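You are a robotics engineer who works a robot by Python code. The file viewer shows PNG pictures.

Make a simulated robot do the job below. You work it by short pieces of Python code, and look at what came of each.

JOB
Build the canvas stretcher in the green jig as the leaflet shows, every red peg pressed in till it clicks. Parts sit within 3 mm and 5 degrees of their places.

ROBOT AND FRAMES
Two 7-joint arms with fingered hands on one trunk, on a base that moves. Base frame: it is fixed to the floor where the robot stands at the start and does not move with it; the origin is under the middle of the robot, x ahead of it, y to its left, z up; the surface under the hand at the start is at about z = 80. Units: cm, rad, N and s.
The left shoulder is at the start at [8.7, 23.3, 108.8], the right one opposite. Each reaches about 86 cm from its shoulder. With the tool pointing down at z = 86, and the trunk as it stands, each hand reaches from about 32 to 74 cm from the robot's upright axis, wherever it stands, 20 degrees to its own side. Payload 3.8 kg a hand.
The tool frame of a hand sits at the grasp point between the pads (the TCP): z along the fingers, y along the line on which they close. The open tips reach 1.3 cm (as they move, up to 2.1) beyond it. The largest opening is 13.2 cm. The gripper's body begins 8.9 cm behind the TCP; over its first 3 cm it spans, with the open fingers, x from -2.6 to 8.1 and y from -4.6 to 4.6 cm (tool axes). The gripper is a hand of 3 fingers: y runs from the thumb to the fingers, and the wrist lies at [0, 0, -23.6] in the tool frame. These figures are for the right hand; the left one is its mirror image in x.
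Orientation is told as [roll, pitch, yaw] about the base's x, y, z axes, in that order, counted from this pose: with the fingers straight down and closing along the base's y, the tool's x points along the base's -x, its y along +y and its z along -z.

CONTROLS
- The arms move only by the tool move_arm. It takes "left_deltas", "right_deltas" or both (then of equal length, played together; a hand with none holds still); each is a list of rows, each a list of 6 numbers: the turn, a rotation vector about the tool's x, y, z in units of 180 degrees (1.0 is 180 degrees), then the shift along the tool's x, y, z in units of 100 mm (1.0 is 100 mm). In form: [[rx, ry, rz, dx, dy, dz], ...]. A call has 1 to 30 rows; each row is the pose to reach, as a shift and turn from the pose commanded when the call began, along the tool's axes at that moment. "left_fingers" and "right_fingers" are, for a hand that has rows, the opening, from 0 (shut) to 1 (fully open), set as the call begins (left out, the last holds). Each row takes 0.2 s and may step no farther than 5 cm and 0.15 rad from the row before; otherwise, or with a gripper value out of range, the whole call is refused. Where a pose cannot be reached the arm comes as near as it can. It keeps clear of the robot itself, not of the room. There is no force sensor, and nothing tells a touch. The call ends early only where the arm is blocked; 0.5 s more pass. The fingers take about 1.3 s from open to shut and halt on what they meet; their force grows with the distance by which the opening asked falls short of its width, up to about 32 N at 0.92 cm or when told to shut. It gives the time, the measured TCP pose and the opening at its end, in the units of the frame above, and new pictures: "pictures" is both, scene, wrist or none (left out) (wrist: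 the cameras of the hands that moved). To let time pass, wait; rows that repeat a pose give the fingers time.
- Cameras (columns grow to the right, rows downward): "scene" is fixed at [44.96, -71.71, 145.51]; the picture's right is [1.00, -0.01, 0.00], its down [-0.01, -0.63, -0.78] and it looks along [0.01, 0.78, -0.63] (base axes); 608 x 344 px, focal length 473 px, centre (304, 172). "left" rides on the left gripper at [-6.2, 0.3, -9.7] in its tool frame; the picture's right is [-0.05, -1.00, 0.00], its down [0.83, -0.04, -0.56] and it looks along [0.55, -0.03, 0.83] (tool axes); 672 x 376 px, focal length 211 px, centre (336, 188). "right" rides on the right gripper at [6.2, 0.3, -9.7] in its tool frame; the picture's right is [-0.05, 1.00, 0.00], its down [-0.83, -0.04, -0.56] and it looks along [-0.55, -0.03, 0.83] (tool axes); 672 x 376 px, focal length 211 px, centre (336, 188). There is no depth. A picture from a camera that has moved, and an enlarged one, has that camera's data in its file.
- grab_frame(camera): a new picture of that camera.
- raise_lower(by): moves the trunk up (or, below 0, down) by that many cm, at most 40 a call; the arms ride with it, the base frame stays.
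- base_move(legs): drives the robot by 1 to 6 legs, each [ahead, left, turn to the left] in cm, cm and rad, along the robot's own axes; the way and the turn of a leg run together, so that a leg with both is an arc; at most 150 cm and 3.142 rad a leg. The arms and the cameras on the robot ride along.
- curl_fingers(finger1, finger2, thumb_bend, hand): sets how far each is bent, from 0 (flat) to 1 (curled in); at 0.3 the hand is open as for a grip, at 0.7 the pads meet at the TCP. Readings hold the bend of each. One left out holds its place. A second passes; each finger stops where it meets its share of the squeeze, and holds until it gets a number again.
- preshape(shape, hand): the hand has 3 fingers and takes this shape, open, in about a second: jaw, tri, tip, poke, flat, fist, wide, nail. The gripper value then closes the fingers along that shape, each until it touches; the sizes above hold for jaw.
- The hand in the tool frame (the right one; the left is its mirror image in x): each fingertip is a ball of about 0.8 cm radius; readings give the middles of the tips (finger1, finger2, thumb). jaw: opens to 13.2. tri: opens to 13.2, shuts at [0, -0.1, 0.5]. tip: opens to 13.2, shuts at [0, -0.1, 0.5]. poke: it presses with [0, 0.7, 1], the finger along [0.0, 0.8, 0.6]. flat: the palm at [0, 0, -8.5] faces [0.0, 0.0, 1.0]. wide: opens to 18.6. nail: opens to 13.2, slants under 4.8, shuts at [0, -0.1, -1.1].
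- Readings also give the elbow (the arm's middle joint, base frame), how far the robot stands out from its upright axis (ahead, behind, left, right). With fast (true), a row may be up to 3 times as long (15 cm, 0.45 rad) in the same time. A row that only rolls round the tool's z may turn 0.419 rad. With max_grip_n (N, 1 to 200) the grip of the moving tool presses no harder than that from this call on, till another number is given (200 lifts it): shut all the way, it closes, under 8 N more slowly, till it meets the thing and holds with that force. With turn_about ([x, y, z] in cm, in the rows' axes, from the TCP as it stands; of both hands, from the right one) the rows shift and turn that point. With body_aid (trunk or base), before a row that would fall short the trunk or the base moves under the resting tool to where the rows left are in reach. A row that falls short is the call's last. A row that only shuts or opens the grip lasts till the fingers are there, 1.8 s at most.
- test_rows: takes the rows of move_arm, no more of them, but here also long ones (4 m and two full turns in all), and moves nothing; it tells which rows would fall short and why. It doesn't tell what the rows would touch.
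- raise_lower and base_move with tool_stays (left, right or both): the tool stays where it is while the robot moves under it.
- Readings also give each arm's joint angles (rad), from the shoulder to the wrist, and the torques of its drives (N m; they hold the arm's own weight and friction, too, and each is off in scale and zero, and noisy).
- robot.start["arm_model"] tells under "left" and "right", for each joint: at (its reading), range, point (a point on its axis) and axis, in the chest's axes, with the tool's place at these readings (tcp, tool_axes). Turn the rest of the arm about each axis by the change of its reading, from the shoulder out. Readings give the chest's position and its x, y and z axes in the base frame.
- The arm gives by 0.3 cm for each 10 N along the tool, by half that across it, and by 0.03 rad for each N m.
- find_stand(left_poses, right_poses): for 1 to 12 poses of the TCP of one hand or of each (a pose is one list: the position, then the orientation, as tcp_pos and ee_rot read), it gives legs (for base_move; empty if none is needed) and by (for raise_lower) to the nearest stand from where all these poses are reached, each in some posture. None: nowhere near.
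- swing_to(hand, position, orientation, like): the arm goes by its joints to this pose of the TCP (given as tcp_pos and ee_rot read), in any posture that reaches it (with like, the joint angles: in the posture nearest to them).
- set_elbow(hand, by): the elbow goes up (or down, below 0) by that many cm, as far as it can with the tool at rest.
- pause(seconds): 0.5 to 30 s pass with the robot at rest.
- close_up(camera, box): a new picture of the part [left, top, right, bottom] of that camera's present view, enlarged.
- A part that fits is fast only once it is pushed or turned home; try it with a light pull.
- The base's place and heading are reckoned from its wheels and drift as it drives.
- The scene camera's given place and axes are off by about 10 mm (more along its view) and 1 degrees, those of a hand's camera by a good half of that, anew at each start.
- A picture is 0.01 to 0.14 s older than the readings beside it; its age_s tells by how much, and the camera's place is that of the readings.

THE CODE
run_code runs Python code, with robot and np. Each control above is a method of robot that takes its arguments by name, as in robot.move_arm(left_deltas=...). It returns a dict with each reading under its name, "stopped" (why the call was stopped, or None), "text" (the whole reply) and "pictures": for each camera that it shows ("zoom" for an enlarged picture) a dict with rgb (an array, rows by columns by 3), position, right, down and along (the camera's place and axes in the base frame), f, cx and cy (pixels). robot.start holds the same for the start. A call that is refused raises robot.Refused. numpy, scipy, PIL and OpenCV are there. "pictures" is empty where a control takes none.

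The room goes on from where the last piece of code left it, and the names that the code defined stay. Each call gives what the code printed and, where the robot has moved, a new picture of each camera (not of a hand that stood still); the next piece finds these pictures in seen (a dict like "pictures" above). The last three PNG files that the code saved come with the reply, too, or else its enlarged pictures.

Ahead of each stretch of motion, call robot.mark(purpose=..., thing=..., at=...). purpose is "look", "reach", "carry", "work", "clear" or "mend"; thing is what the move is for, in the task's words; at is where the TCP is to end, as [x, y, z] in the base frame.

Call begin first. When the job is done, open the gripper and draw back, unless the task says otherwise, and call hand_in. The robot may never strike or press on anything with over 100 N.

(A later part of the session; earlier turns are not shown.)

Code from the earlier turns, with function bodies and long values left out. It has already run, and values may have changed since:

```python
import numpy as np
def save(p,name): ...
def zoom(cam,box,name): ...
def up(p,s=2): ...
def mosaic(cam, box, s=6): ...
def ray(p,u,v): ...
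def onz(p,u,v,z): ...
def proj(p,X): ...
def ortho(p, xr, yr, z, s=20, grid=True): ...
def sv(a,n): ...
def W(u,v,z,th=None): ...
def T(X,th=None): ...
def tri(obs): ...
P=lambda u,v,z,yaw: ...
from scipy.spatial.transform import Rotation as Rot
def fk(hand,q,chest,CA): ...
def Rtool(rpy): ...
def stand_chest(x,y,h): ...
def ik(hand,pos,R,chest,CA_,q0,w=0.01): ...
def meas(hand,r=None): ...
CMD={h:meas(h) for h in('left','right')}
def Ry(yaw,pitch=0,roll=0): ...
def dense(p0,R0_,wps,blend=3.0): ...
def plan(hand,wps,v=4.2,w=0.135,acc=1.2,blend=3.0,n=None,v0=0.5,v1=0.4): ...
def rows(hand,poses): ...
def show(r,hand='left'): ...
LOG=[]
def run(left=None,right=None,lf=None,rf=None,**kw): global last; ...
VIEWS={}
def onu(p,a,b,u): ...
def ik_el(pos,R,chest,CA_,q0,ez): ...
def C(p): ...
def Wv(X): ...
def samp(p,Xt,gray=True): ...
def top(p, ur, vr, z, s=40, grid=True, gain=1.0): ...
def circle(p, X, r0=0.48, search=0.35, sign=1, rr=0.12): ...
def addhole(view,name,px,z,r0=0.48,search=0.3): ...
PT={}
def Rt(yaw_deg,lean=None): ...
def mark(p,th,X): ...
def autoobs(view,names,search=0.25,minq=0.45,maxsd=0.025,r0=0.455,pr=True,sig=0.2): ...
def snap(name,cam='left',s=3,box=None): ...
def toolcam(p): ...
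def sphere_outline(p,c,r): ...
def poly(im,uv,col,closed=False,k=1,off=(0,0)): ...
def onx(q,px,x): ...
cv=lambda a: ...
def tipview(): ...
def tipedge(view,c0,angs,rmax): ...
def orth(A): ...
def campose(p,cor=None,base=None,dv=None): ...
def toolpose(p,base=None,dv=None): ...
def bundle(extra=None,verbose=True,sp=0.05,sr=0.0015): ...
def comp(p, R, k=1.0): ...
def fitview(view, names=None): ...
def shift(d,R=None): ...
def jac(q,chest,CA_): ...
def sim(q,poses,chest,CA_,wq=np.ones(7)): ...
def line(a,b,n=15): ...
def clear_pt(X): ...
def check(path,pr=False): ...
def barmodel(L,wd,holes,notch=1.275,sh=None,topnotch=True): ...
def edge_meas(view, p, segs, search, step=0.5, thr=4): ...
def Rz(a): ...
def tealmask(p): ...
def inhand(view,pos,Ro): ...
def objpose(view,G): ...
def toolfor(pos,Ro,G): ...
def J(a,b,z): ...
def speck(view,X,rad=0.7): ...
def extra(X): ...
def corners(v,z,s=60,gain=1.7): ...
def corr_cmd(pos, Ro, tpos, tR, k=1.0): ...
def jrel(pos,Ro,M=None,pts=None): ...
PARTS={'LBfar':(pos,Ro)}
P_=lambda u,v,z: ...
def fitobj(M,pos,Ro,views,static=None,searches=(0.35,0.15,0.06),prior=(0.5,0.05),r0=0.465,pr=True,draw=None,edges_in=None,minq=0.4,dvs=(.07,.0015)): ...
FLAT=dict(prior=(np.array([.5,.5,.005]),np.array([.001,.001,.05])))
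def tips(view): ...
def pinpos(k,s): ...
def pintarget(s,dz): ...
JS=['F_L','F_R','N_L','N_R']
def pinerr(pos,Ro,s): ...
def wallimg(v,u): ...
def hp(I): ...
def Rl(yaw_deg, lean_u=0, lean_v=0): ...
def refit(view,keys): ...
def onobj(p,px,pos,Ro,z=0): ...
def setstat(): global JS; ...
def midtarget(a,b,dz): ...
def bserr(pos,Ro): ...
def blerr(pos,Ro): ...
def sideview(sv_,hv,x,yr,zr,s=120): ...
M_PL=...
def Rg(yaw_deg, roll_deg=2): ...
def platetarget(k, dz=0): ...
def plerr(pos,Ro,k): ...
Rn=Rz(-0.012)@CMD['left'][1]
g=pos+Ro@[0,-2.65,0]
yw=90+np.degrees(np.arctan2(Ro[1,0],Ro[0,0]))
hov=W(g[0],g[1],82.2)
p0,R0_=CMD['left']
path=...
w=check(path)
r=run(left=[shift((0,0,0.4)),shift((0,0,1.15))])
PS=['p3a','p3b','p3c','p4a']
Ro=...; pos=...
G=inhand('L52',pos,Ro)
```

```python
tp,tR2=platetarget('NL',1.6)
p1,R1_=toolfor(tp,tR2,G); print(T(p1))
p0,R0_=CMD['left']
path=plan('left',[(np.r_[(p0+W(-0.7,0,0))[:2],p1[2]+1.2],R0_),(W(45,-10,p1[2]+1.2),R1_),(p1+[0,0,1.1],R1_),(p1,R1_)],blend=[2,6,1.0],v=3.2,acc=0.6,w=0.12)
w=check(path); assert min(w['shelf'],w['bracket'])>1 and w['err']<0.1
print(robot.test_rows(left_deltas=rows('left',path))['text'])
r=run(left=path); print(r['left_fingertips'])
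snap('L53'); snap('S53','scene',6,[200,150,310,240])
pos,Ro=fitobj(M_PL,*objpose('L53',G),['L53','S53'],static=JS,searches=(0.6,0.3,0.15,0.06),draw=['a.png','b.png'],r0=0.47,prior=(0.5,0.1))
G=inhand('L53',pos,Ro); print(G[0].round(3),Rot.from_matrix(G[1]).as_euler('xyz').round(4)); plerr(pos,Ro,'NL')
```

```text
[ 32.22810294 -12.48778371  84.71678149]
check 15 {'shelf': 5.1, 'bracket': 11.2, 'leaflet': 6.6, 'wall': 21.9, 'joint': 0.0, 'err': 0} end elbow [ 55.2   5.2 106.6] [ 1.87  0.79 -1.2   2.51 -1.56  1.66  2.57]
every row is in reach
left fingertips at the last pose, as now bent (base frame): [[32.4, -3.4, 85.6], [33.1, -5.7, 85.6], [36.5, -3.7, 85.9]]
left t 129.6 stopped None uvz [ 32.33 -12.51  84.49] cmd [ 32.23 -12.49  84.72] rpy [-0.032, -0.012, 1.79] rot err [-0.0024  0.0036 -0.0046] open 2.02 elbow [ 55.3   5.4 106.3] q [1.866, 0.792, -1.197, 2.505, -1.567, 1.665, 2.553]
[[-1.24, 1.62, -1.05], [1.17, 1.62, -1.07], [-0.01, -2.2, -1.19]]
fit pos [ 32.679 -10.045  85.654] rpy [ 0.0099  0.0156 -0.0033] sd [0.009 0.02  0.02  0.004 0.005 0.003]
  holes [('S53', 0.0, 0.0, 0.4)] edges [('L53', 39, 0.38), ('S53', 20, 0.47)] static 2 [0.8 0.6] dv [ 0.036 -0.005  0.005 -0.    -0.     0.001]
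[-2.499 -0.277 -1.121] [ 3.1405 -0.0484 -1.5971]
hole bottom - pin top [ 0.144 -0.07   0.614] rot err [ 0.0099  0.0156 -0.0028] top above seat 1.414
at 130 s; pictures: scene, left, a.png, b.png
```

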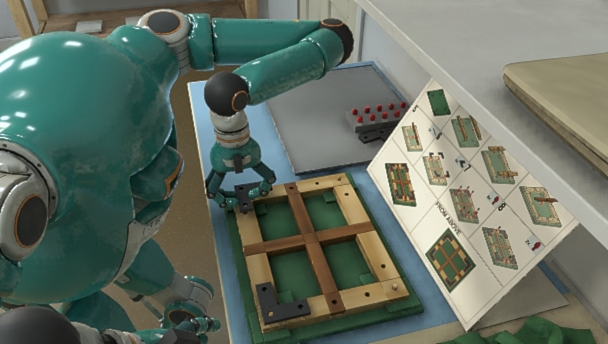

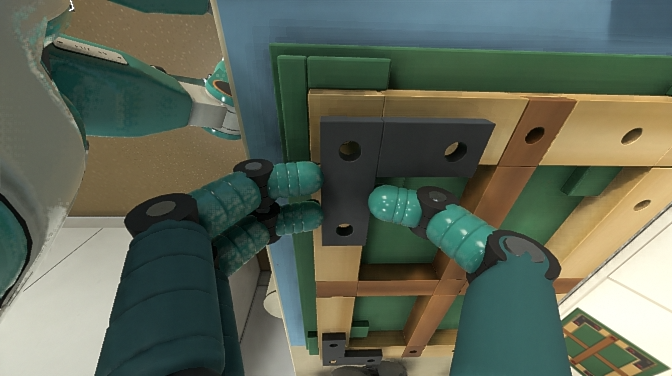

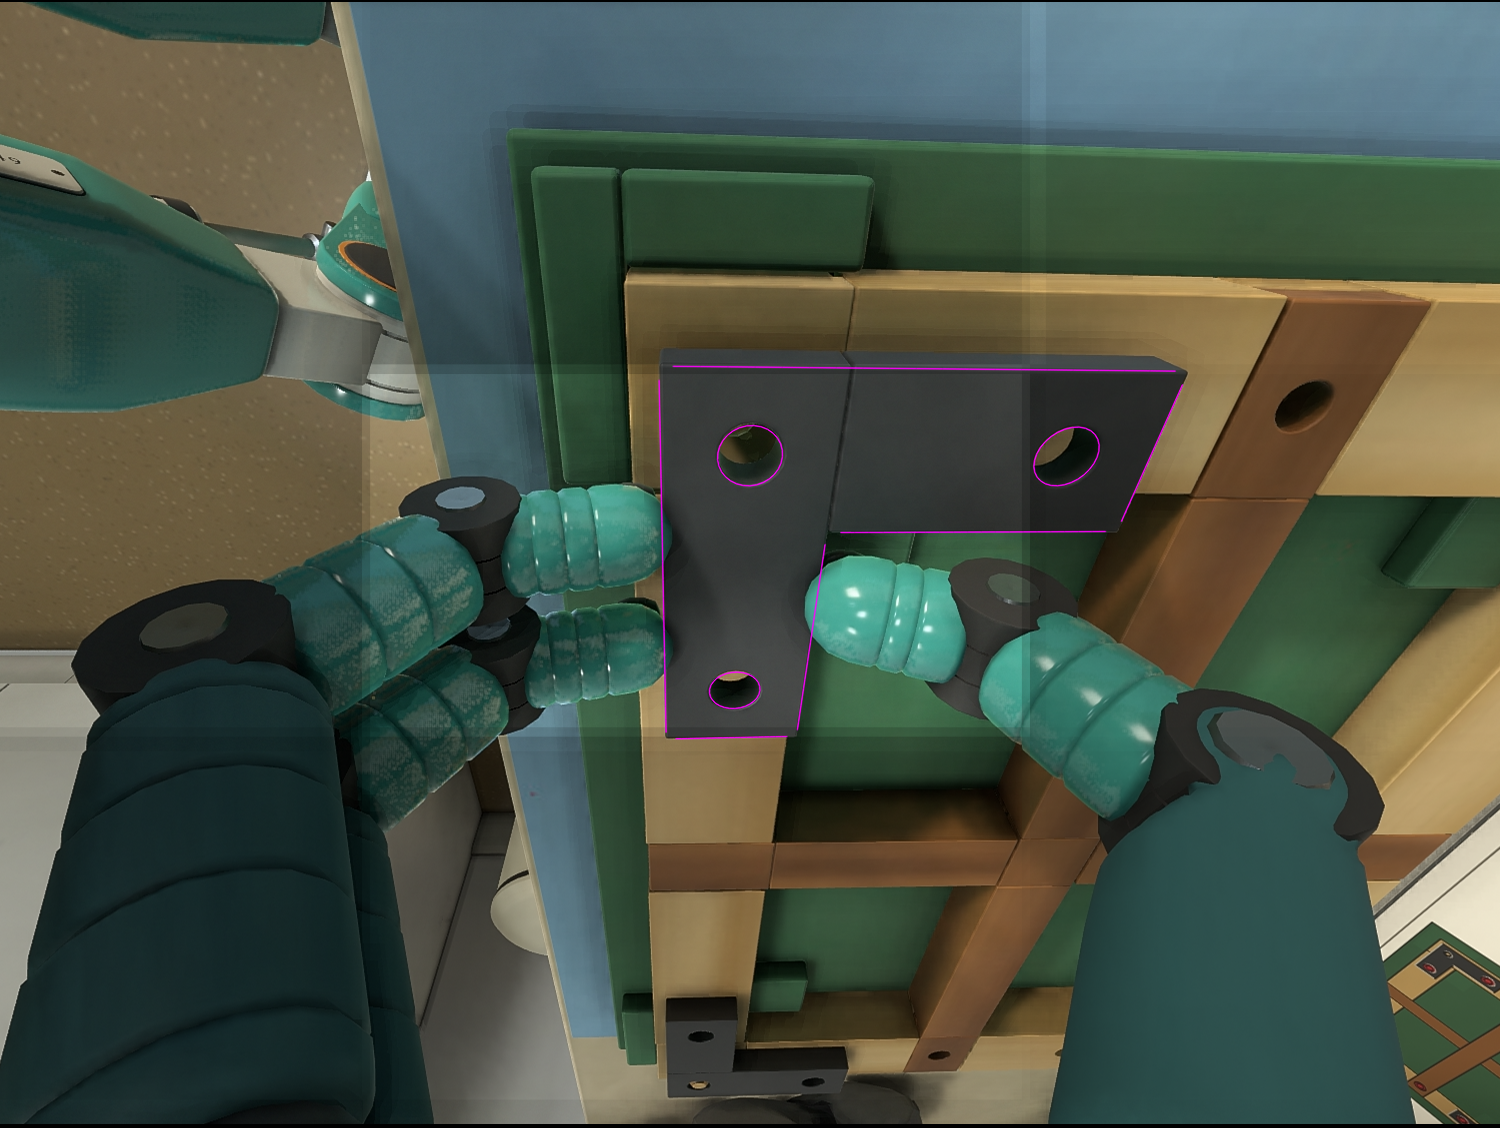

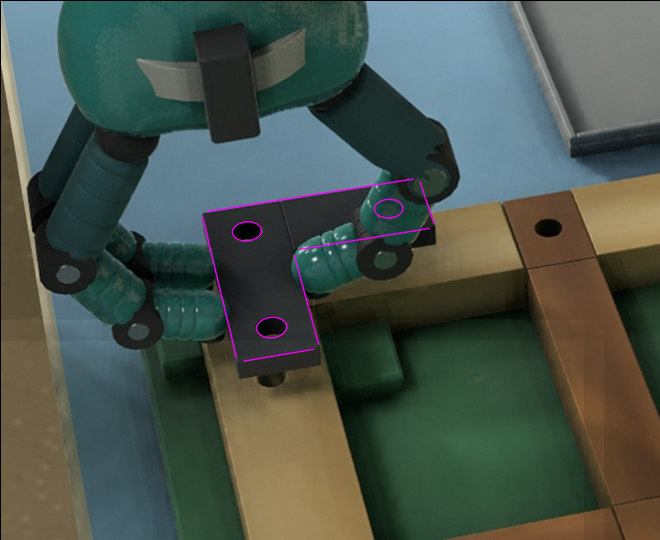

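```python
def lower_plate(k,box,tag):
    global pos,Ro,G
    tp,tR2=platetarget(k); e=pos+Ro@[0,0,-0.8]-tp; ey=Rot.from_matrix(Ro@tR2.T).as_rotvec()[2]
    tgt=corr_cmd(pos,Ro,pos-[e[0],e[1],e[2]+0.4],Rz(-ey)@Ro)
    run(left=[(tgt[0]+[0,0,0.4+e[2]*0.7],tgt[1]),(tgt[0]+[0,0,0.45],tgt[1]),tgt])
    snap('L'+tag); snap('S'+tag,'scene',6,box)
    pos,Ro=fitobj(M_PL,*objpose('L'+tag,G),['L'+tag,'S'+tag],static=JS,searches=(0.4,0.15,0.06),draw=[None,'b.png'],r0=0.47,prior=(0.5,0.1)); plerr(pos,Ro,k)
    e=pos+Ro@[0,0,-0.8]-tp; ey=Rot.from_matrix(Ro@tR2.T).as_rotvec()[2]
    if e[2]>-0.2: print('not on the pin'); return False
    tgt=corr_cmd(pos,Ro,pos-[e[0]*.7,e[1]*.7,pos[2]-tp[2]],Rz(-ey)@Ro)
    run(left=[(tgt[0]+[0,0,0.15],tgt[1]),tgt])
    tag+='b'; snap('L'+tag); snap('S'+tag,'scene',6,box)
    pos,Ro=fitobj(M_PL,tp,tR2,['L'+tag,'S'+tag],static=JS,searches=(0.4,0.15,0.06),draw=[None,'b.png'],r0=0.47,prior=(0.5,0.1)); plerr(pos,Ro,k)
    PARTS['P'+k]=(pos,Ro); return True
lower_plate('NL',[200,150,310,240],'54')
```

```text
left t 130.6 stopped None uvz [ 32.23 -12.51  83.57] cmd [ 32.09 -12.42  83.7 ] rpy [-0.032, -0.012, 1.79] rot err [-0.0024  0.0036 -0.0074] open 2.02 elbow [ 55.2   5.5 105.6] q [1.847, 0.784, -1.22, 2.508, -1.602, 1.662, 2.559]
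fit pos [32.529 -9.962 84.646] rpy [ 0.0018  0.0108 -0.0073] sd [0.008 0.018 0.019 0.003 0.004 0.002]
  holes [('L54', 0.0, 0.0, 1.4), ('L54', 0.0, -4.7, 0.7), ('S54', 0.0, 0.0, 1.1), ('S54', 0.0, -4.7, 0.7)] edges [('L54', 37, 0.2), ('S54', 25, 0.3)] static 1 [0.2] dv [-0.026  0.036 -0.057  0.001  0.     0.001]
hole bottom - pin top [-0.002  0.007 -0.394] rot err [ 0.0018  0.0108 -0.0068] top above seat 0.406
left t 131.3 stopped None uvz [ 32.17 -12.5   83.21] cmd [ 32.11 -12.43  83.3 ] rpy [-0.036, -0.017, 1.805] rot err [0.0033 0.0008 0.0007] open 2.02 elbow [ 55.2   5.  105.4] q [1.841, 0.775, -1.232, 2.506, -1.616, 1.665, 2.576]
fit pos [ 32.458 -10.012  84.346] rpy [0.0075 0.0112 0.0074] sd [0.009 0.051 0.046 0.003 0.004 0.002]
  holes [('L54b', 0.0, 0.0, 0.3), ('L54b', 4.7, 0.0, 0.6), ('L54b', 0.0, -4.7, 0.3), ('S54b', 0.0, 0.0, 0.4), ('S54b', 0.0, -4.7, 0.2)] edges [('L54b', 38, 0.24), ('S54b', 24, 0.34)] static 0 [] dv [ 0.017 -0.022 -0.028 -0.     0.     0.   ]
hole bottom - pin top [-0.074 -0.039 -0.694] rot err [0.0074 0.0112 0.0079] top above seat 0.106
at 131 s; pictures: scene, left, b.png
```

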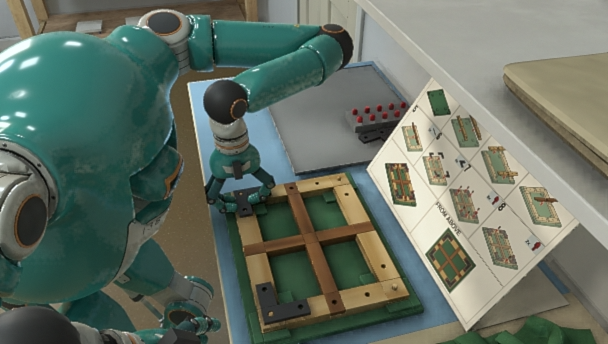

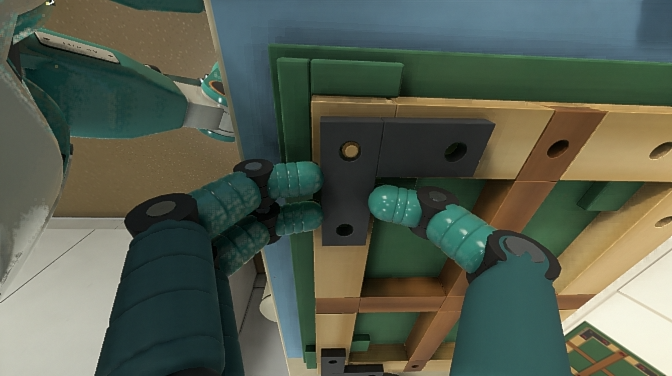

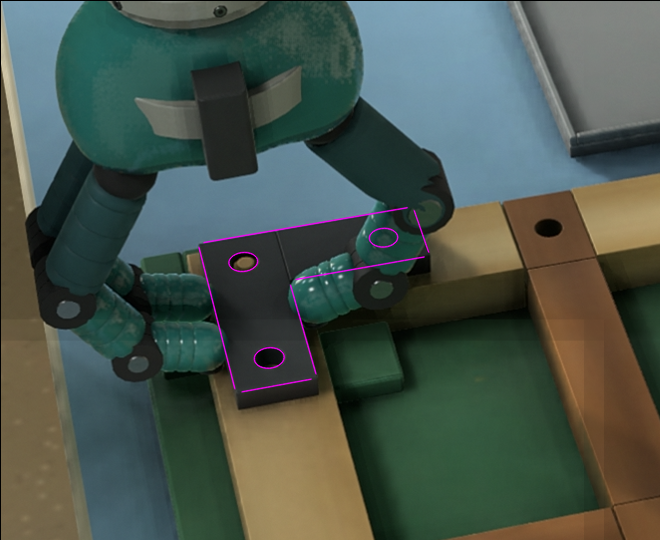

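```python
d=PT['p3b']-PT['p3c']
p3,R3=fitobj(M_PL,PT['p3c'],Rz(np.arctan2(d[1],d[0])+np.pi/2),['L52'],static=['p4a']+JS,searches=(0.4,0.15,0.06),r0=0.47,prior=(np.array([.3,.3,.01]),np.array([.002,.002,.05])))
yw=np.degrees(np.arctan2(R3[1,0],R3[0,0]))+180; print(yw)
e3=p3+R3@[3.65,1.285,0]; gap=PT['p4c'][0]-1.285-e3[0]; print(e3,gap)
th=e3+[gap/2,0,0]; g=th-R3@[0,2.74,0]
hov=W(g[0],g[1],82.0)
p0,R0_=CMD['left']
path=[shift((0,0,-0.08))]+plan('left',[(p0+W(0.2,-0.2,3.2),R0_),(W(45,-9,86.4),Rg(92)),(hov+W(-1.5,0,3.8),Rg(yw)),(hov,Rg(yw))],blend=[2.2,6,3])
w=check(path); assert min(w['shelf'],w['bracket'],w['leaflet'])>1 and w['err']<0.2
mark('reach','third corner plate',hov+[0,0,-1.1])
r=run(left=path,lf=3.7/13.2,max_grip_n=200); print(r['left_fingertips'])
snap('L55'); snap('S55','scene',6,[300,110,400,185]); snap('SJ55','scene',6,[210,160,440,344])
PARTS['PNL']=fitobj(M_PL,np.r_[PARTS['PNL'][0][:2],84.24],Rz(0),['SJ55'],searches=(0.3,0.15,0.06),r0=0.47,**FLAT); plerr(*PARTS['PNL'],'NL')
p3,R3=fitobj(M_PL,p3,R3,['L55','S55'],static=['p4a','p4b','p4c'],searches=(0.3,0.15,0.06),draw=['a.png','b.png'],r0=0.47,prior=(0.03,0.003)); tips('L55'); print(th)
```

```text
fit pos [69.672  6.37  81.532] rpy [ 0.0004  0.0001 -1.3456] sd [0.024 0.014 0.009 0.001 0.002 0.002]
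  holes [('L52', 0.0, 0.0, 0.6), ('L52', 4.7, 0.0, 0.3), ('L52', 0.0, -4.7, 1.0)] edges [('L52', 43, 0.5)] static 4 [0.4 0.3 0.2 0.1] dv [-0.009  0.06   0.081 -0.     0.     0.001]
102.90389479789495
[71.73931475  3.09941353 81.53225829] 1.170016901029868
check 15 {'shelf': 7.1, 'bracket': 9.4, 'leaflet': 1.6, 'wall': 9.1, 'joint': 0.0, 'err': 0} end elbow [ 52.   26.1 107.9] [ 1.55  1.42 -1.08  1.58 -1.51  1.5   1.22]
left t 135.6 stopped None uvz [69.79  2.35 81.81] cmd [69.65  2.49 82.  ] rpy [0.037, -0.003, 2.044] rot err [ 0.0017  0.0032 -0.002 ] open 3.78 elbow [ 52.2  25.9 108.1] q [1.576, 1.412, -1.1, 1.564, -1.499, 1.508, 1.22]
[[-1.13, 2.59, -1.05], [1.16, 2.75, -1.1], [-0.05, -2.77, -1.17]]
fit pos [32.456 -9.926 84.24 ] rpy [-0.0001 -0.0001  0.0037] sd [0.006 0.01  0.005 0.001 0.001 0.002]
  holes [('SJ55', 0.0, 0.0, 0.4), ('SJ55', 4.7, 0.0, 0.7), ('SJ55', 0.0, -4.7, 0.5)] edges [('SJ55', 50, 0.26)] static 0 [] dv []
hole bottom - pin top [-0.067  0.04  -0.8  ] rot err [-0.0001 -0.0001  0.0043] top above seat -0.0
fit pos [69.642  6.375 81.54 ] rpy [ 0.0009  0.0008 -1.3456] sd [0.009 0.009 0.011 0.002 0.002 0.002]
  holes [('L55', 0.0, 0.0, 0.4), ('L55', 4.7, 0.0, 0.4), ('L55', 0.0, -4.7, 1.2), ('S55', 0.0, 0.0, 0.5), ('S55', 0.0, -4.7, 0.6)] edges [('L55', 49, 0.59), ('S55', 17, 0.19)] static 2 [0.4 0.5] dv [-0.041  0.036  0.035 -0.     0.     0.   ]
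tool [69.76  2.39 81.84] tips [[67.02, 2.93, 82.99], [67.38, 0.66, 83.04], [72.49, 3.06, 82.91]]
[72.3243232   3.09941353 81.53225829]
at 136 s; pictures: scene, left, a.png, b.png
```

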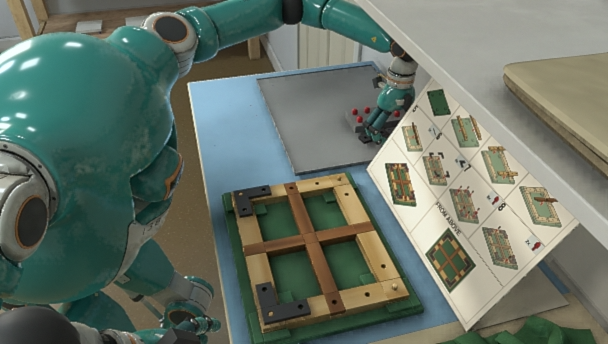

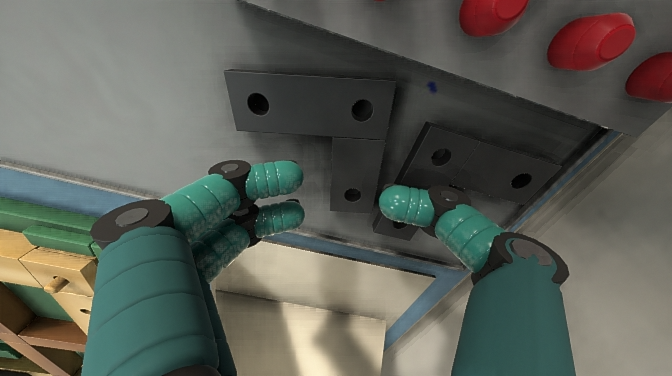

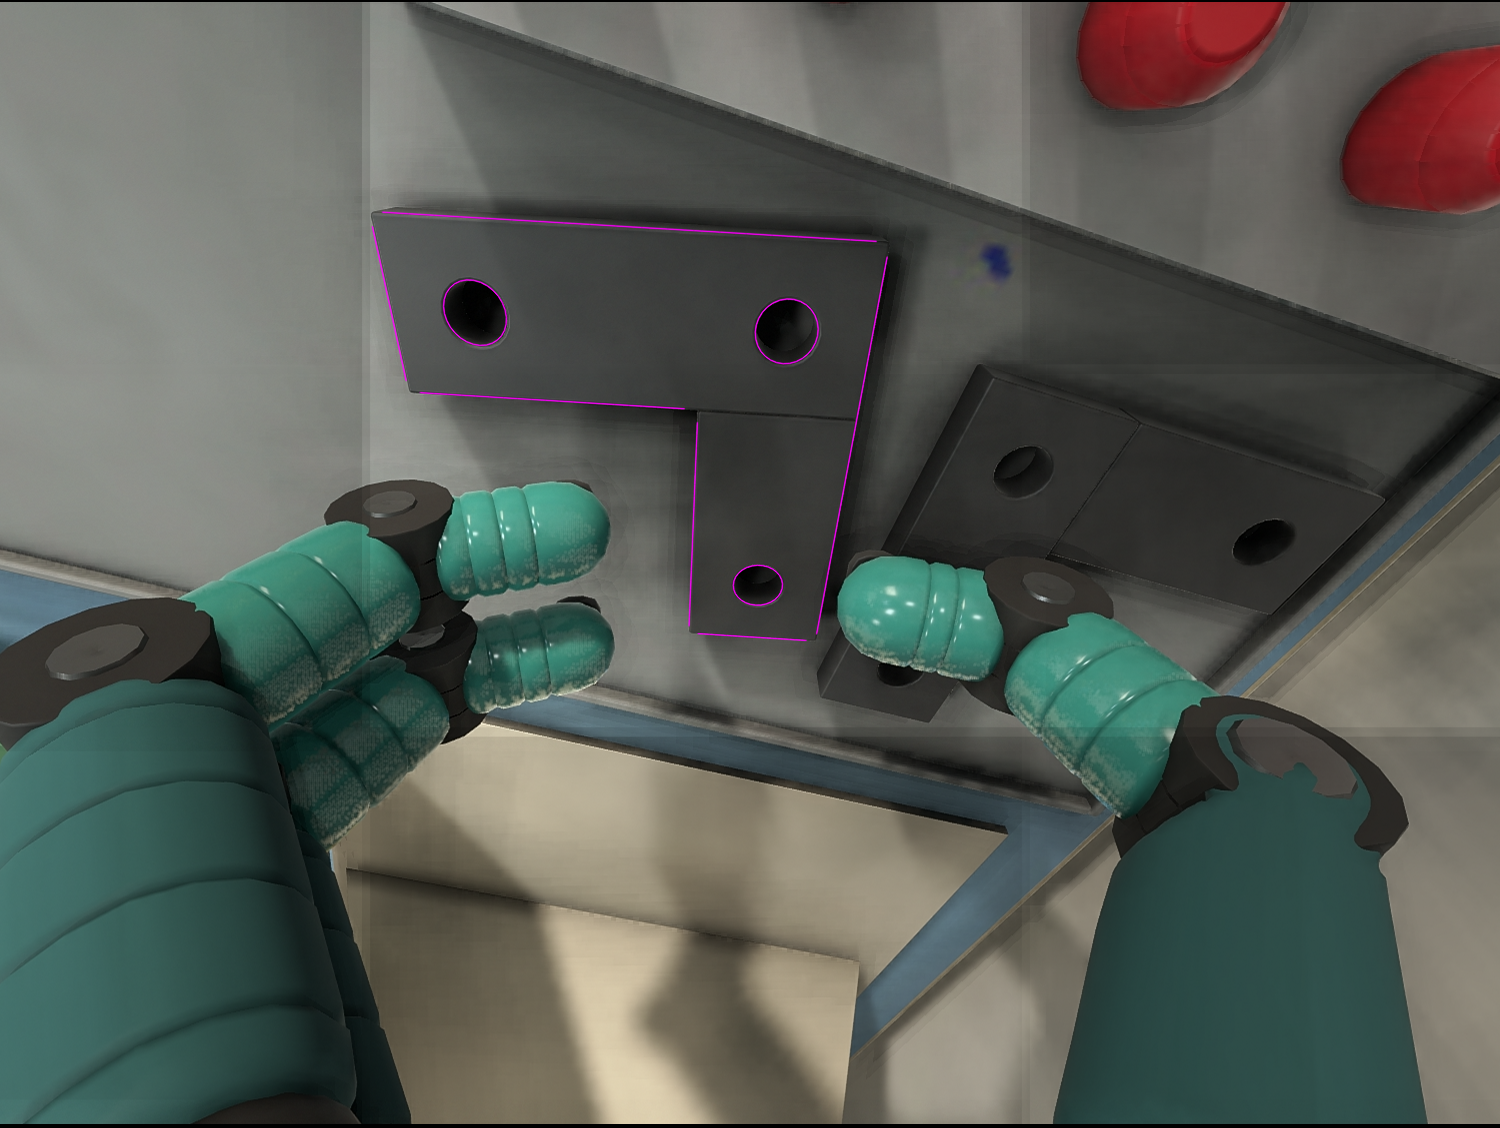

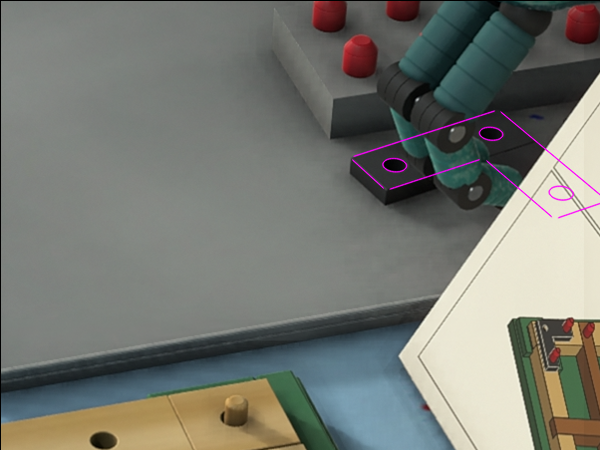

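```python
import inspect
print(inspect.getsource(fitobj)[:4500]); print(M_PL)
snap('L56'); snap('S56','scene',6,[255,60,400,185])
save(VIEWS['L56'],'a.png') if VIEWS['L56']['rgb'].shape[1]<2000 else sv(np.ascontiguousarray(VIEWS['L56']['rgb'][:,100:1900]),'a.png')
save(VIEWS['S56'],'b.png')
tips('L56')
```

```text
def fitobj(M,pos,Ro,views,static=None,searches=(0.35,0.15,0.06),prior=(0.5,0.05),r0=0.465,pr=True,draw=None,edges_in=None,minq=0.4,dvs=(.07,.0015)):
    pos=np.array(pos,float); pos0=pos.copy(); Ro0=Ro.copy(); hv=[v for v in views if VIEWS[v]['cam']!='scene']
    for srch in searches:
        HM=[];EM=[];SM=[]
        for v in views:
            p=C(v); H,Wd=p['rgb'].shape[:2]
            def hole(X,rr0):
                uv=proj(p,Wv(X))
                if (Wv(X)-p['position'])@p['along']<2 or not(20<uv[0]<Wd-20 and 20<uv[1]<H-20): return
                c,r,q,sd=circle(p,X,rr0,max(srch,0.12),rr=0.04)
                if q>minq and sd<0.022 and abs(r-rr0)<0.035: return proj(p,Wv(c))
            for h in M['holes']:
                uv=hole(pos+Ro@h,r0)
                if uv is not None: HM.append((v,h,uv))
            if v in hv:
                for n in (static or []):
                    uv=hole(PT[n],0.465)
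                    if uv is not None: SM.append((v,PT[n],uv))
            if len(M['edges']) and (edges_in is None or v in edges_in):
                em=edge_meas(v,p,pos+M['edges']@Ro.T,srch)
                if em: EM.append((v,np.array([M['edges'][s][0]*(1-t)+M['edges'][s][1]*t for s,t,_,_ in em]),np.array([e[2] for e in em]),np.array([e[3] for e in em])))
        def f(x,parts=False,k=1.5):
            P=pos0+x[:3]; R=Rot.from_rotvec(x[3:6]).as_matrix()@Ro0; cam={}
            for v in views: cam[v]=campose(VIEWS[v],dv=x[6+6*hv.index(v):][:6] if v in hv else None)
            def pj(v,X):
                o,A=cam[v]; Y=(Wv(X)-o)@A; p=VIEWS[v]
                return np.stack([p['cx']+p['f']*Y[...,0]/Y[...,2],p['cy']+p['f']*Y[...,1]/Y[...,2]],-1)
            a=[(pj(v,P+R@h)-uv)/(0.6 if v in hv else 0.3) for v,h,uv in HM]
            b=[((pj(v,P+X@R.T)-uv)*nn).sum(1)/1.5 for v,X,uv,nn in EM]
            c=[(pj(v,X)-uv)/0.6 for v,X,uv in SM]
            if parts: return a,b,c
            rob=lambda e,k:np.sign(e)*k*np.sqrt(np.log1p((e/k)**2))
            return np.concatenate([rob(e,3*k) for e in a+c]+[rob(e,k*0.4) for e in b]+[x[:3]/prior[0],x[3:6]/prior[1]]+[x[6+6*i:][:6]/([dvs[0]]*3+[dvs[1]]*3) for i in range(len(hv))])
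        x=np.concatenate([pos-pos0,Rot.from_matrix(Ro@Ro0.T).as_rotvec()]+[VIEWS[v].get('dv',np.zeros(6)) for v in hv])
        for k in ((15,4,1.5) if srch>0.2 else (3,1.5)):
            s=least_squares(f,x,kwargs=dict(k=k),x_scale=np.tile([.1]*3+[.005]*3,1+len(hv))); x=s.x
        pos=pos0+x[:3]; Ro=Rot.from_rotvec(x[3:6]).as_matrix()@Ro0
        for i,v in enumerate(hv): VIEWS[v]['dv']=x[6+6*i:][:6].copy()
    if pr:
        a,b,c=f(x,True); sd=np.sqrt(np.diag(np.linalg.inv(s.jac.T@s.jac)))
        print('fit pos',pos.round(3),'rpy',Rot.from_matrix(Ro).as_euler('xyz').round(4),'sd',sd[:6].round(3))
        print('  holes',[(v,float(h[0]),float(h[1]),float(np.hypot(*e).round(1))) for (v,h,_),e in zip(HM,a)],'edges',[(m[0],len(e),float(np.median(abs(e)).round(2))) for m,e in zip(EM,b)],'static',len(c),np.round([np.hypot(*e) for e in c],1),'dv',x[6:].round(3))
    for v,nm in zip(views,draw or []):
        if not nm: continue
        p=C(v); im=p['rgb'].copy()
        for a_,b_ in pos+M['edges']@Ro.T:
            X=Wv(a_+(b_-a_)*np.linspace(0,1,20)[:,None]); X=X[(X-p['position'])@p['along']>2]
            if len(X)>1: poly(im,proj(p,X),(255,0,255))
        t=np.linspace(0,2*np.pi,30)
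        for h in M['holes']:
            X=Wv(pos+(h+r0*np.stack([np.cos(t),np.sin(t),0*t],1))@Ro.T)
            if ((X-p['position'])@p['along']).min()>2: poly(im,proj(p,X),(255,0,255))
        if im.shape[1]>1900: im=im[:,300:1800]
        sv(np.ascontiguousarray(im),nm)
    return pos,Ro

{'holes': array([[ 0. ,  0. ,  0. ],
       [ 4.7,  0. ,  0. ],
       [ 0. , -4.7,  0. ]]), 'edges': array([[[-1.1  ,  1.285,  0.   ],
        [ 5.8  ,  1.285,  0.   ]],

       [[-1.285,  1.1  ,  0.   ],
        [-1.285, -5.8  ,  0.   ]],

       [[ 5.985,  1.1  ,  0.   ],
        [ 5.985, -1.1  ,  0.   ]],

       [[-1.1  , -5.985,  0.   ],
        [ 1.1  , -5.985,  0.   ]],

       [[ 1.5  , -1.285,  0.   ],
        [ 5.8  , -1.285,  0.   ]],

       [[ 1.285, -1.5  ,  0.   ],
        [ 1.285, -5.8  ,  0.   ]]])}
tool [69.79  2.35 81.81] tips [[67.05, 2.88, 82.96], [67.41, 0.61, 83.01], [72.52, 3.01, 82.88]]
at 136 s; pictures: a.png, b.png
```

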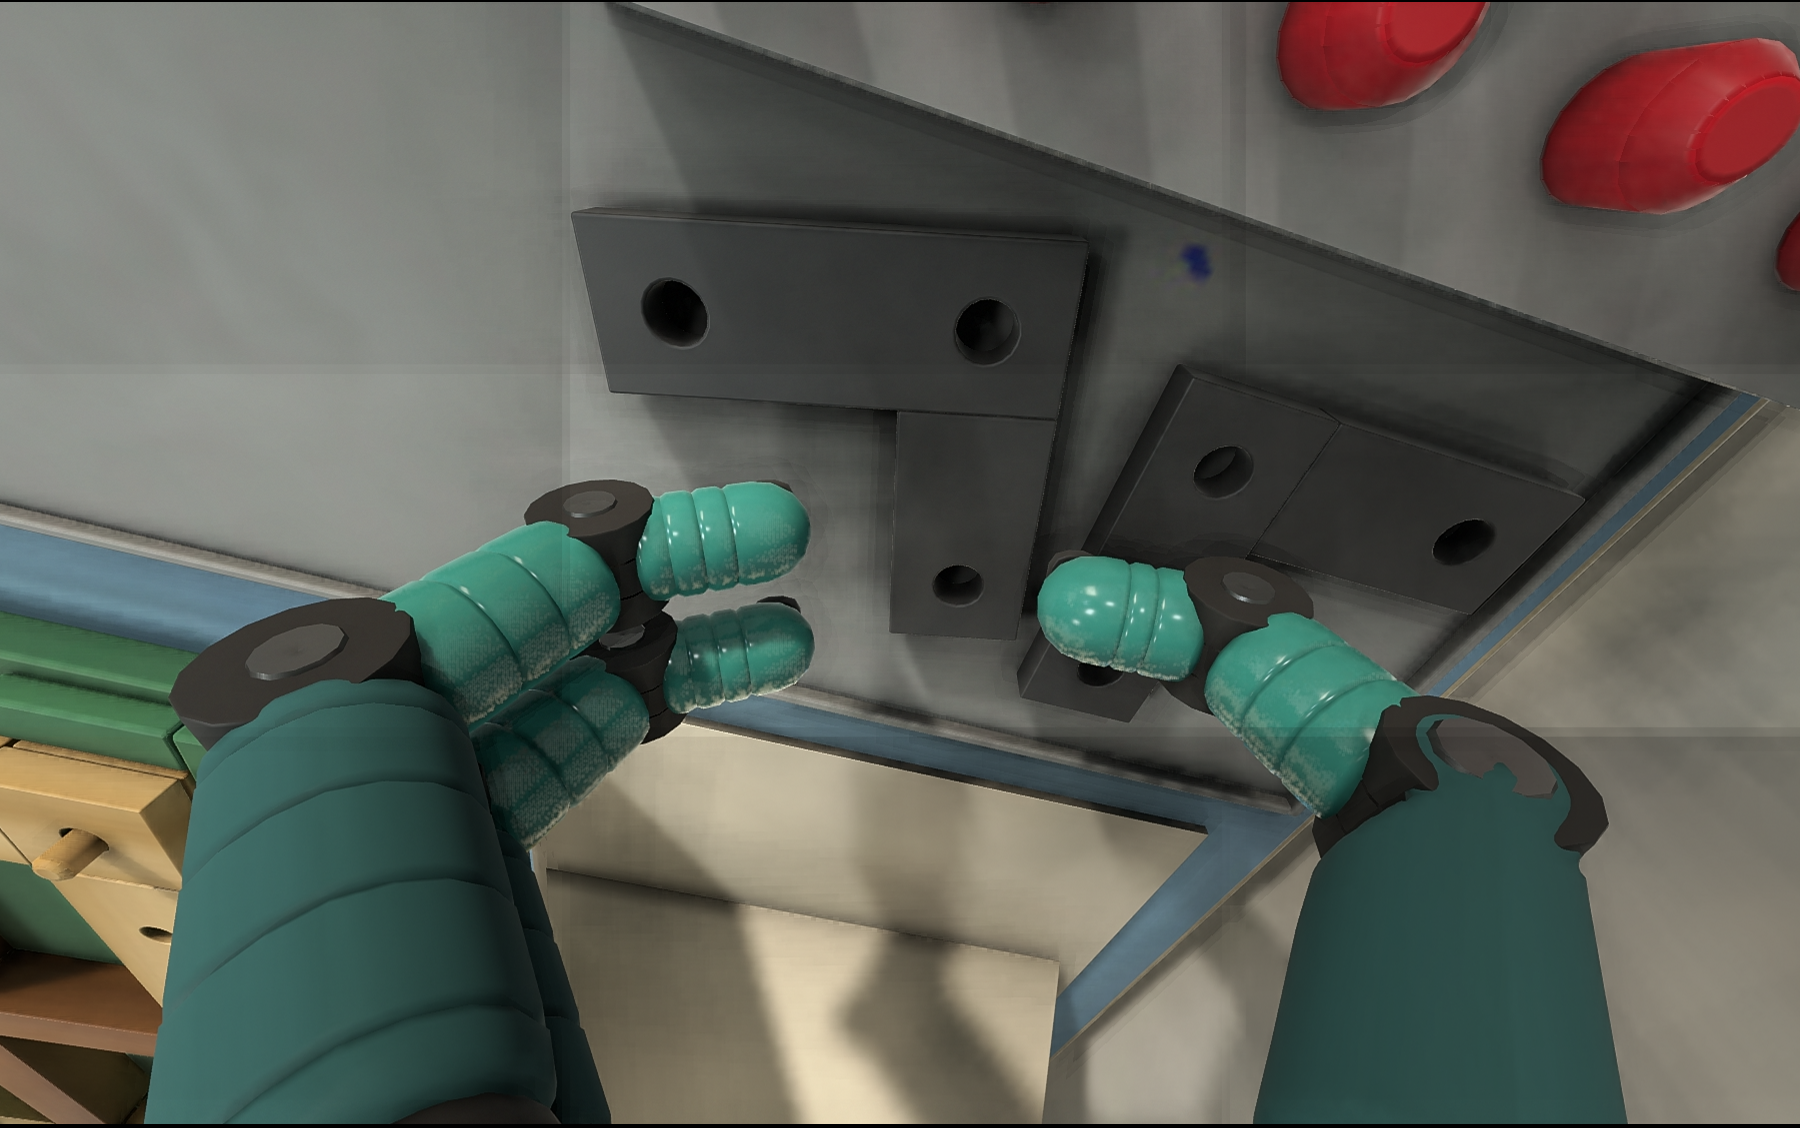

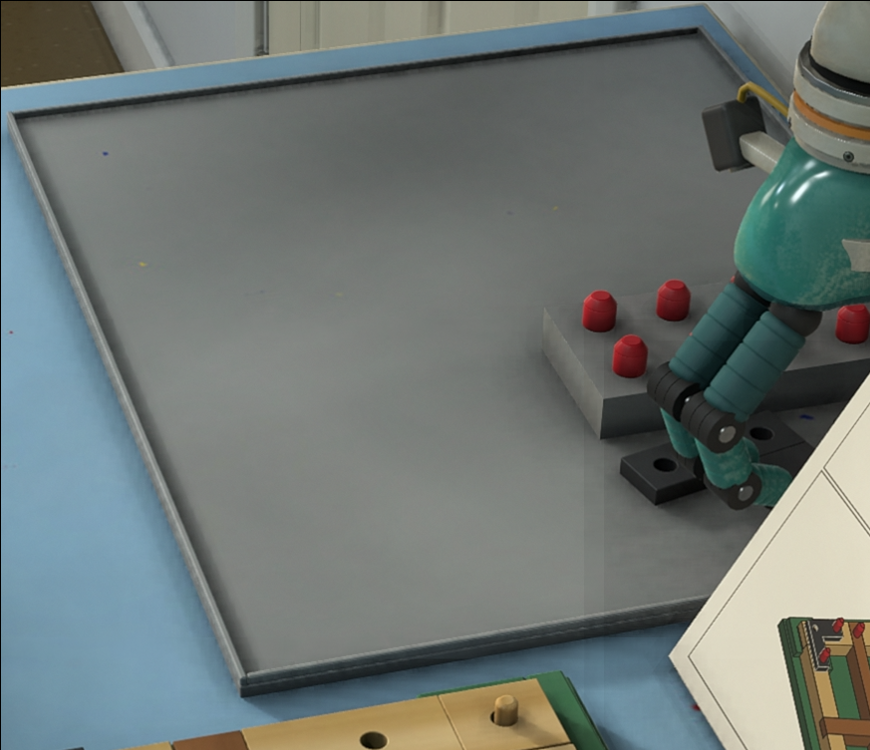

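```python
p0,R0=CMD['left']; yw=102.9
def at_th(du,dv,dz,dyaw):
    # keep the thumb tip on the given offset while the hand turns
    Rn=Rg(yw+dyaw,2); tt=VIEWS['L56']['tips'][2]
    return (p0+R0@tt+W(du,dv,dz)-Rn@tt,Rn)
path=[at_th(-0.17,0.03,-0.45,0),at_th(-0.2,0.03,-0.76,0),at_th(-0.6,0,-0.95,-2),at_th(-1.2,-0.05,-1.15,-5),at_th(-1.8,-0.1,-1.22,-8),at_th(-2.2,-0.15,-1.25,-10)]
print([T(p).round(2) for p,R in path]); check(path)
mark('reach','corner plate',path[-1][0])
run(left=path)
snap('L57'); snap('S57','scene',6,[300,110,400,185]); tips('L57')
sv(np.ascontiguousarray(VIEWS['L57']['rgb'][:,100:1900]),'a.png'); save(VIEWS['S57'],'b.png')
```

```text
[array([69.48,  2.52, 81.55]), array([69.45,  2.52, 81.24]), array([69.03,  2.58, 81.05]), array([68.4 ,  2.68, 80.85]), array([67.79,  2.77, 80.78]), array([67.38,  2.82, 80.75])]
check 6 {'shelf': 8.8, 'bracket': 11.1, 'leaflet': 2.7, 'wall': 9.3, 'joint': 0.52, 'err': 0} end elbow [ 51.3  27.3 108.1] [ 1.53  1.46 -1.1   1.68 -1.51  1.46  1.11]
left t 137.2 stopped None uvz [67.62  2.78 81.12] cmd [67.38  2.82 80.75] rpy [0.028, -0.002, 1.875] rot err [ 0.004  -0.006   0.0036] open 3.82 elbow [ 51.4  27.2 107.8] q [1.538, 1.456, -1.093, 1.682, -1.513, 1.473, 1.119]
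tool [67.62  2.78 81.12] tips [[65.0, 3.76, 82.24], [64.97, 1.47, 82.29], [70.35, 2.94, 82.37]]
at 137 s; pictures: scene, left, a.png, b.png
```

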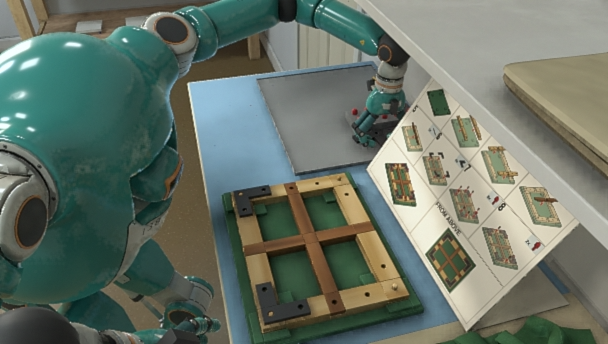

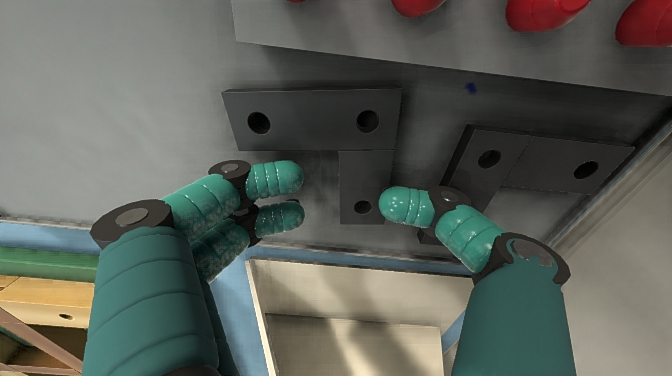

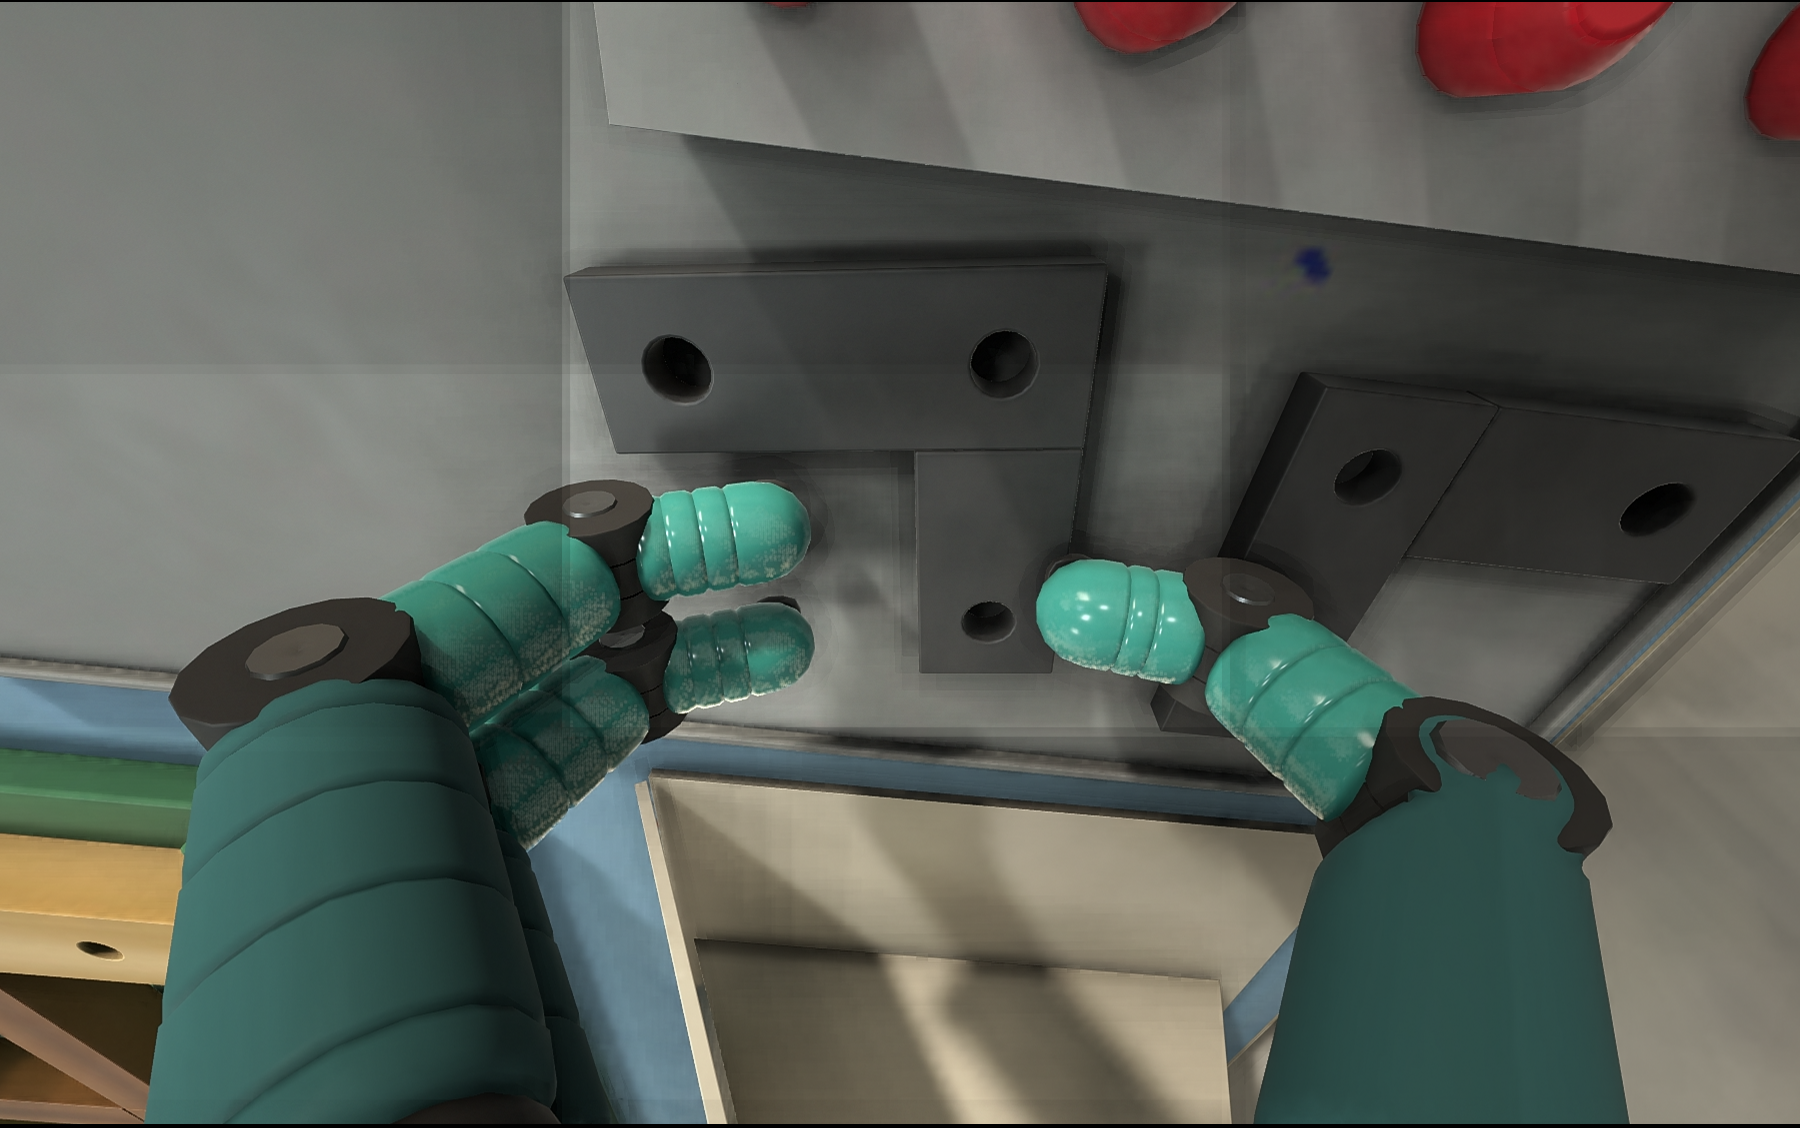

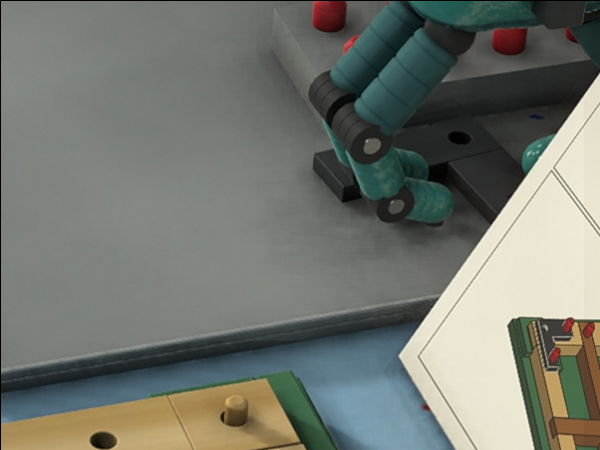

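```python
p=C('L57'); 
c=T(onz(p,1104,363,81.535)); a=T(onz(p,1088,621,81.535)); b=T(onz(p,777,369,81.535)); print(c,a,b)
yaw=np.arctan2(*(a-c)[[1,0]])
p3,R3=fitobj(M_PL,c,Rz(yaw),['L57','S57'],static=['p4c','p4a'],searches=(0.3,0.15,0.06),draw=['a.png','b.png'],r0=0.47,prior=((0.5,0.5,0.02),(0.003,0.003,0.1)))
t,R=toolpose(VIEWS['L57'])
for x in VIEWS['L57']['tips']: print('tip in plate',(R3.T@(T(t+R@x)-p3)).round(2))
print('tcp in plate',(R3.T@(T(t)-p3)).round(2), np.degrees(np.arctan2(R3[1,0],R3[0,0]))+180)
```

```text
[68.41500119  6.4977893  81.535     ] [69.00762274  1.81313571 81.535     ] [63.70797951  5.87709296 81.535     ]
fit pos [68.283  6.417 81.544] rpy [ 0.0002  0.0019 -1.4426] sd [0.011 0.011 0.011 0.002 0.003 0.002]
  holes [('L57', 0.0, 0.0, 0.1), ('L57', 4.7, 0.0, 0.6), ('L57', 0.0, -4.7, 1.4), ('S57', 0.0, 0.0, 0.1)] edges [('L57', 45, 0.62), ('S57', 25, 0.24)] static 1 [0.3] dv [-0.095 -0.097 -0.055 -0.    -0.    -0.   ]
tip in plate [ 2.26 -3.72  0.65]
tip in plate [ 4.54 -4.04  0.7 ]
tip in plate [3.76 1.48 0.78]
tcp in plate [ 3.58 -1.25 -0.47] 97.34600984103842
at 137 s; pictures: a.png, b.png
```

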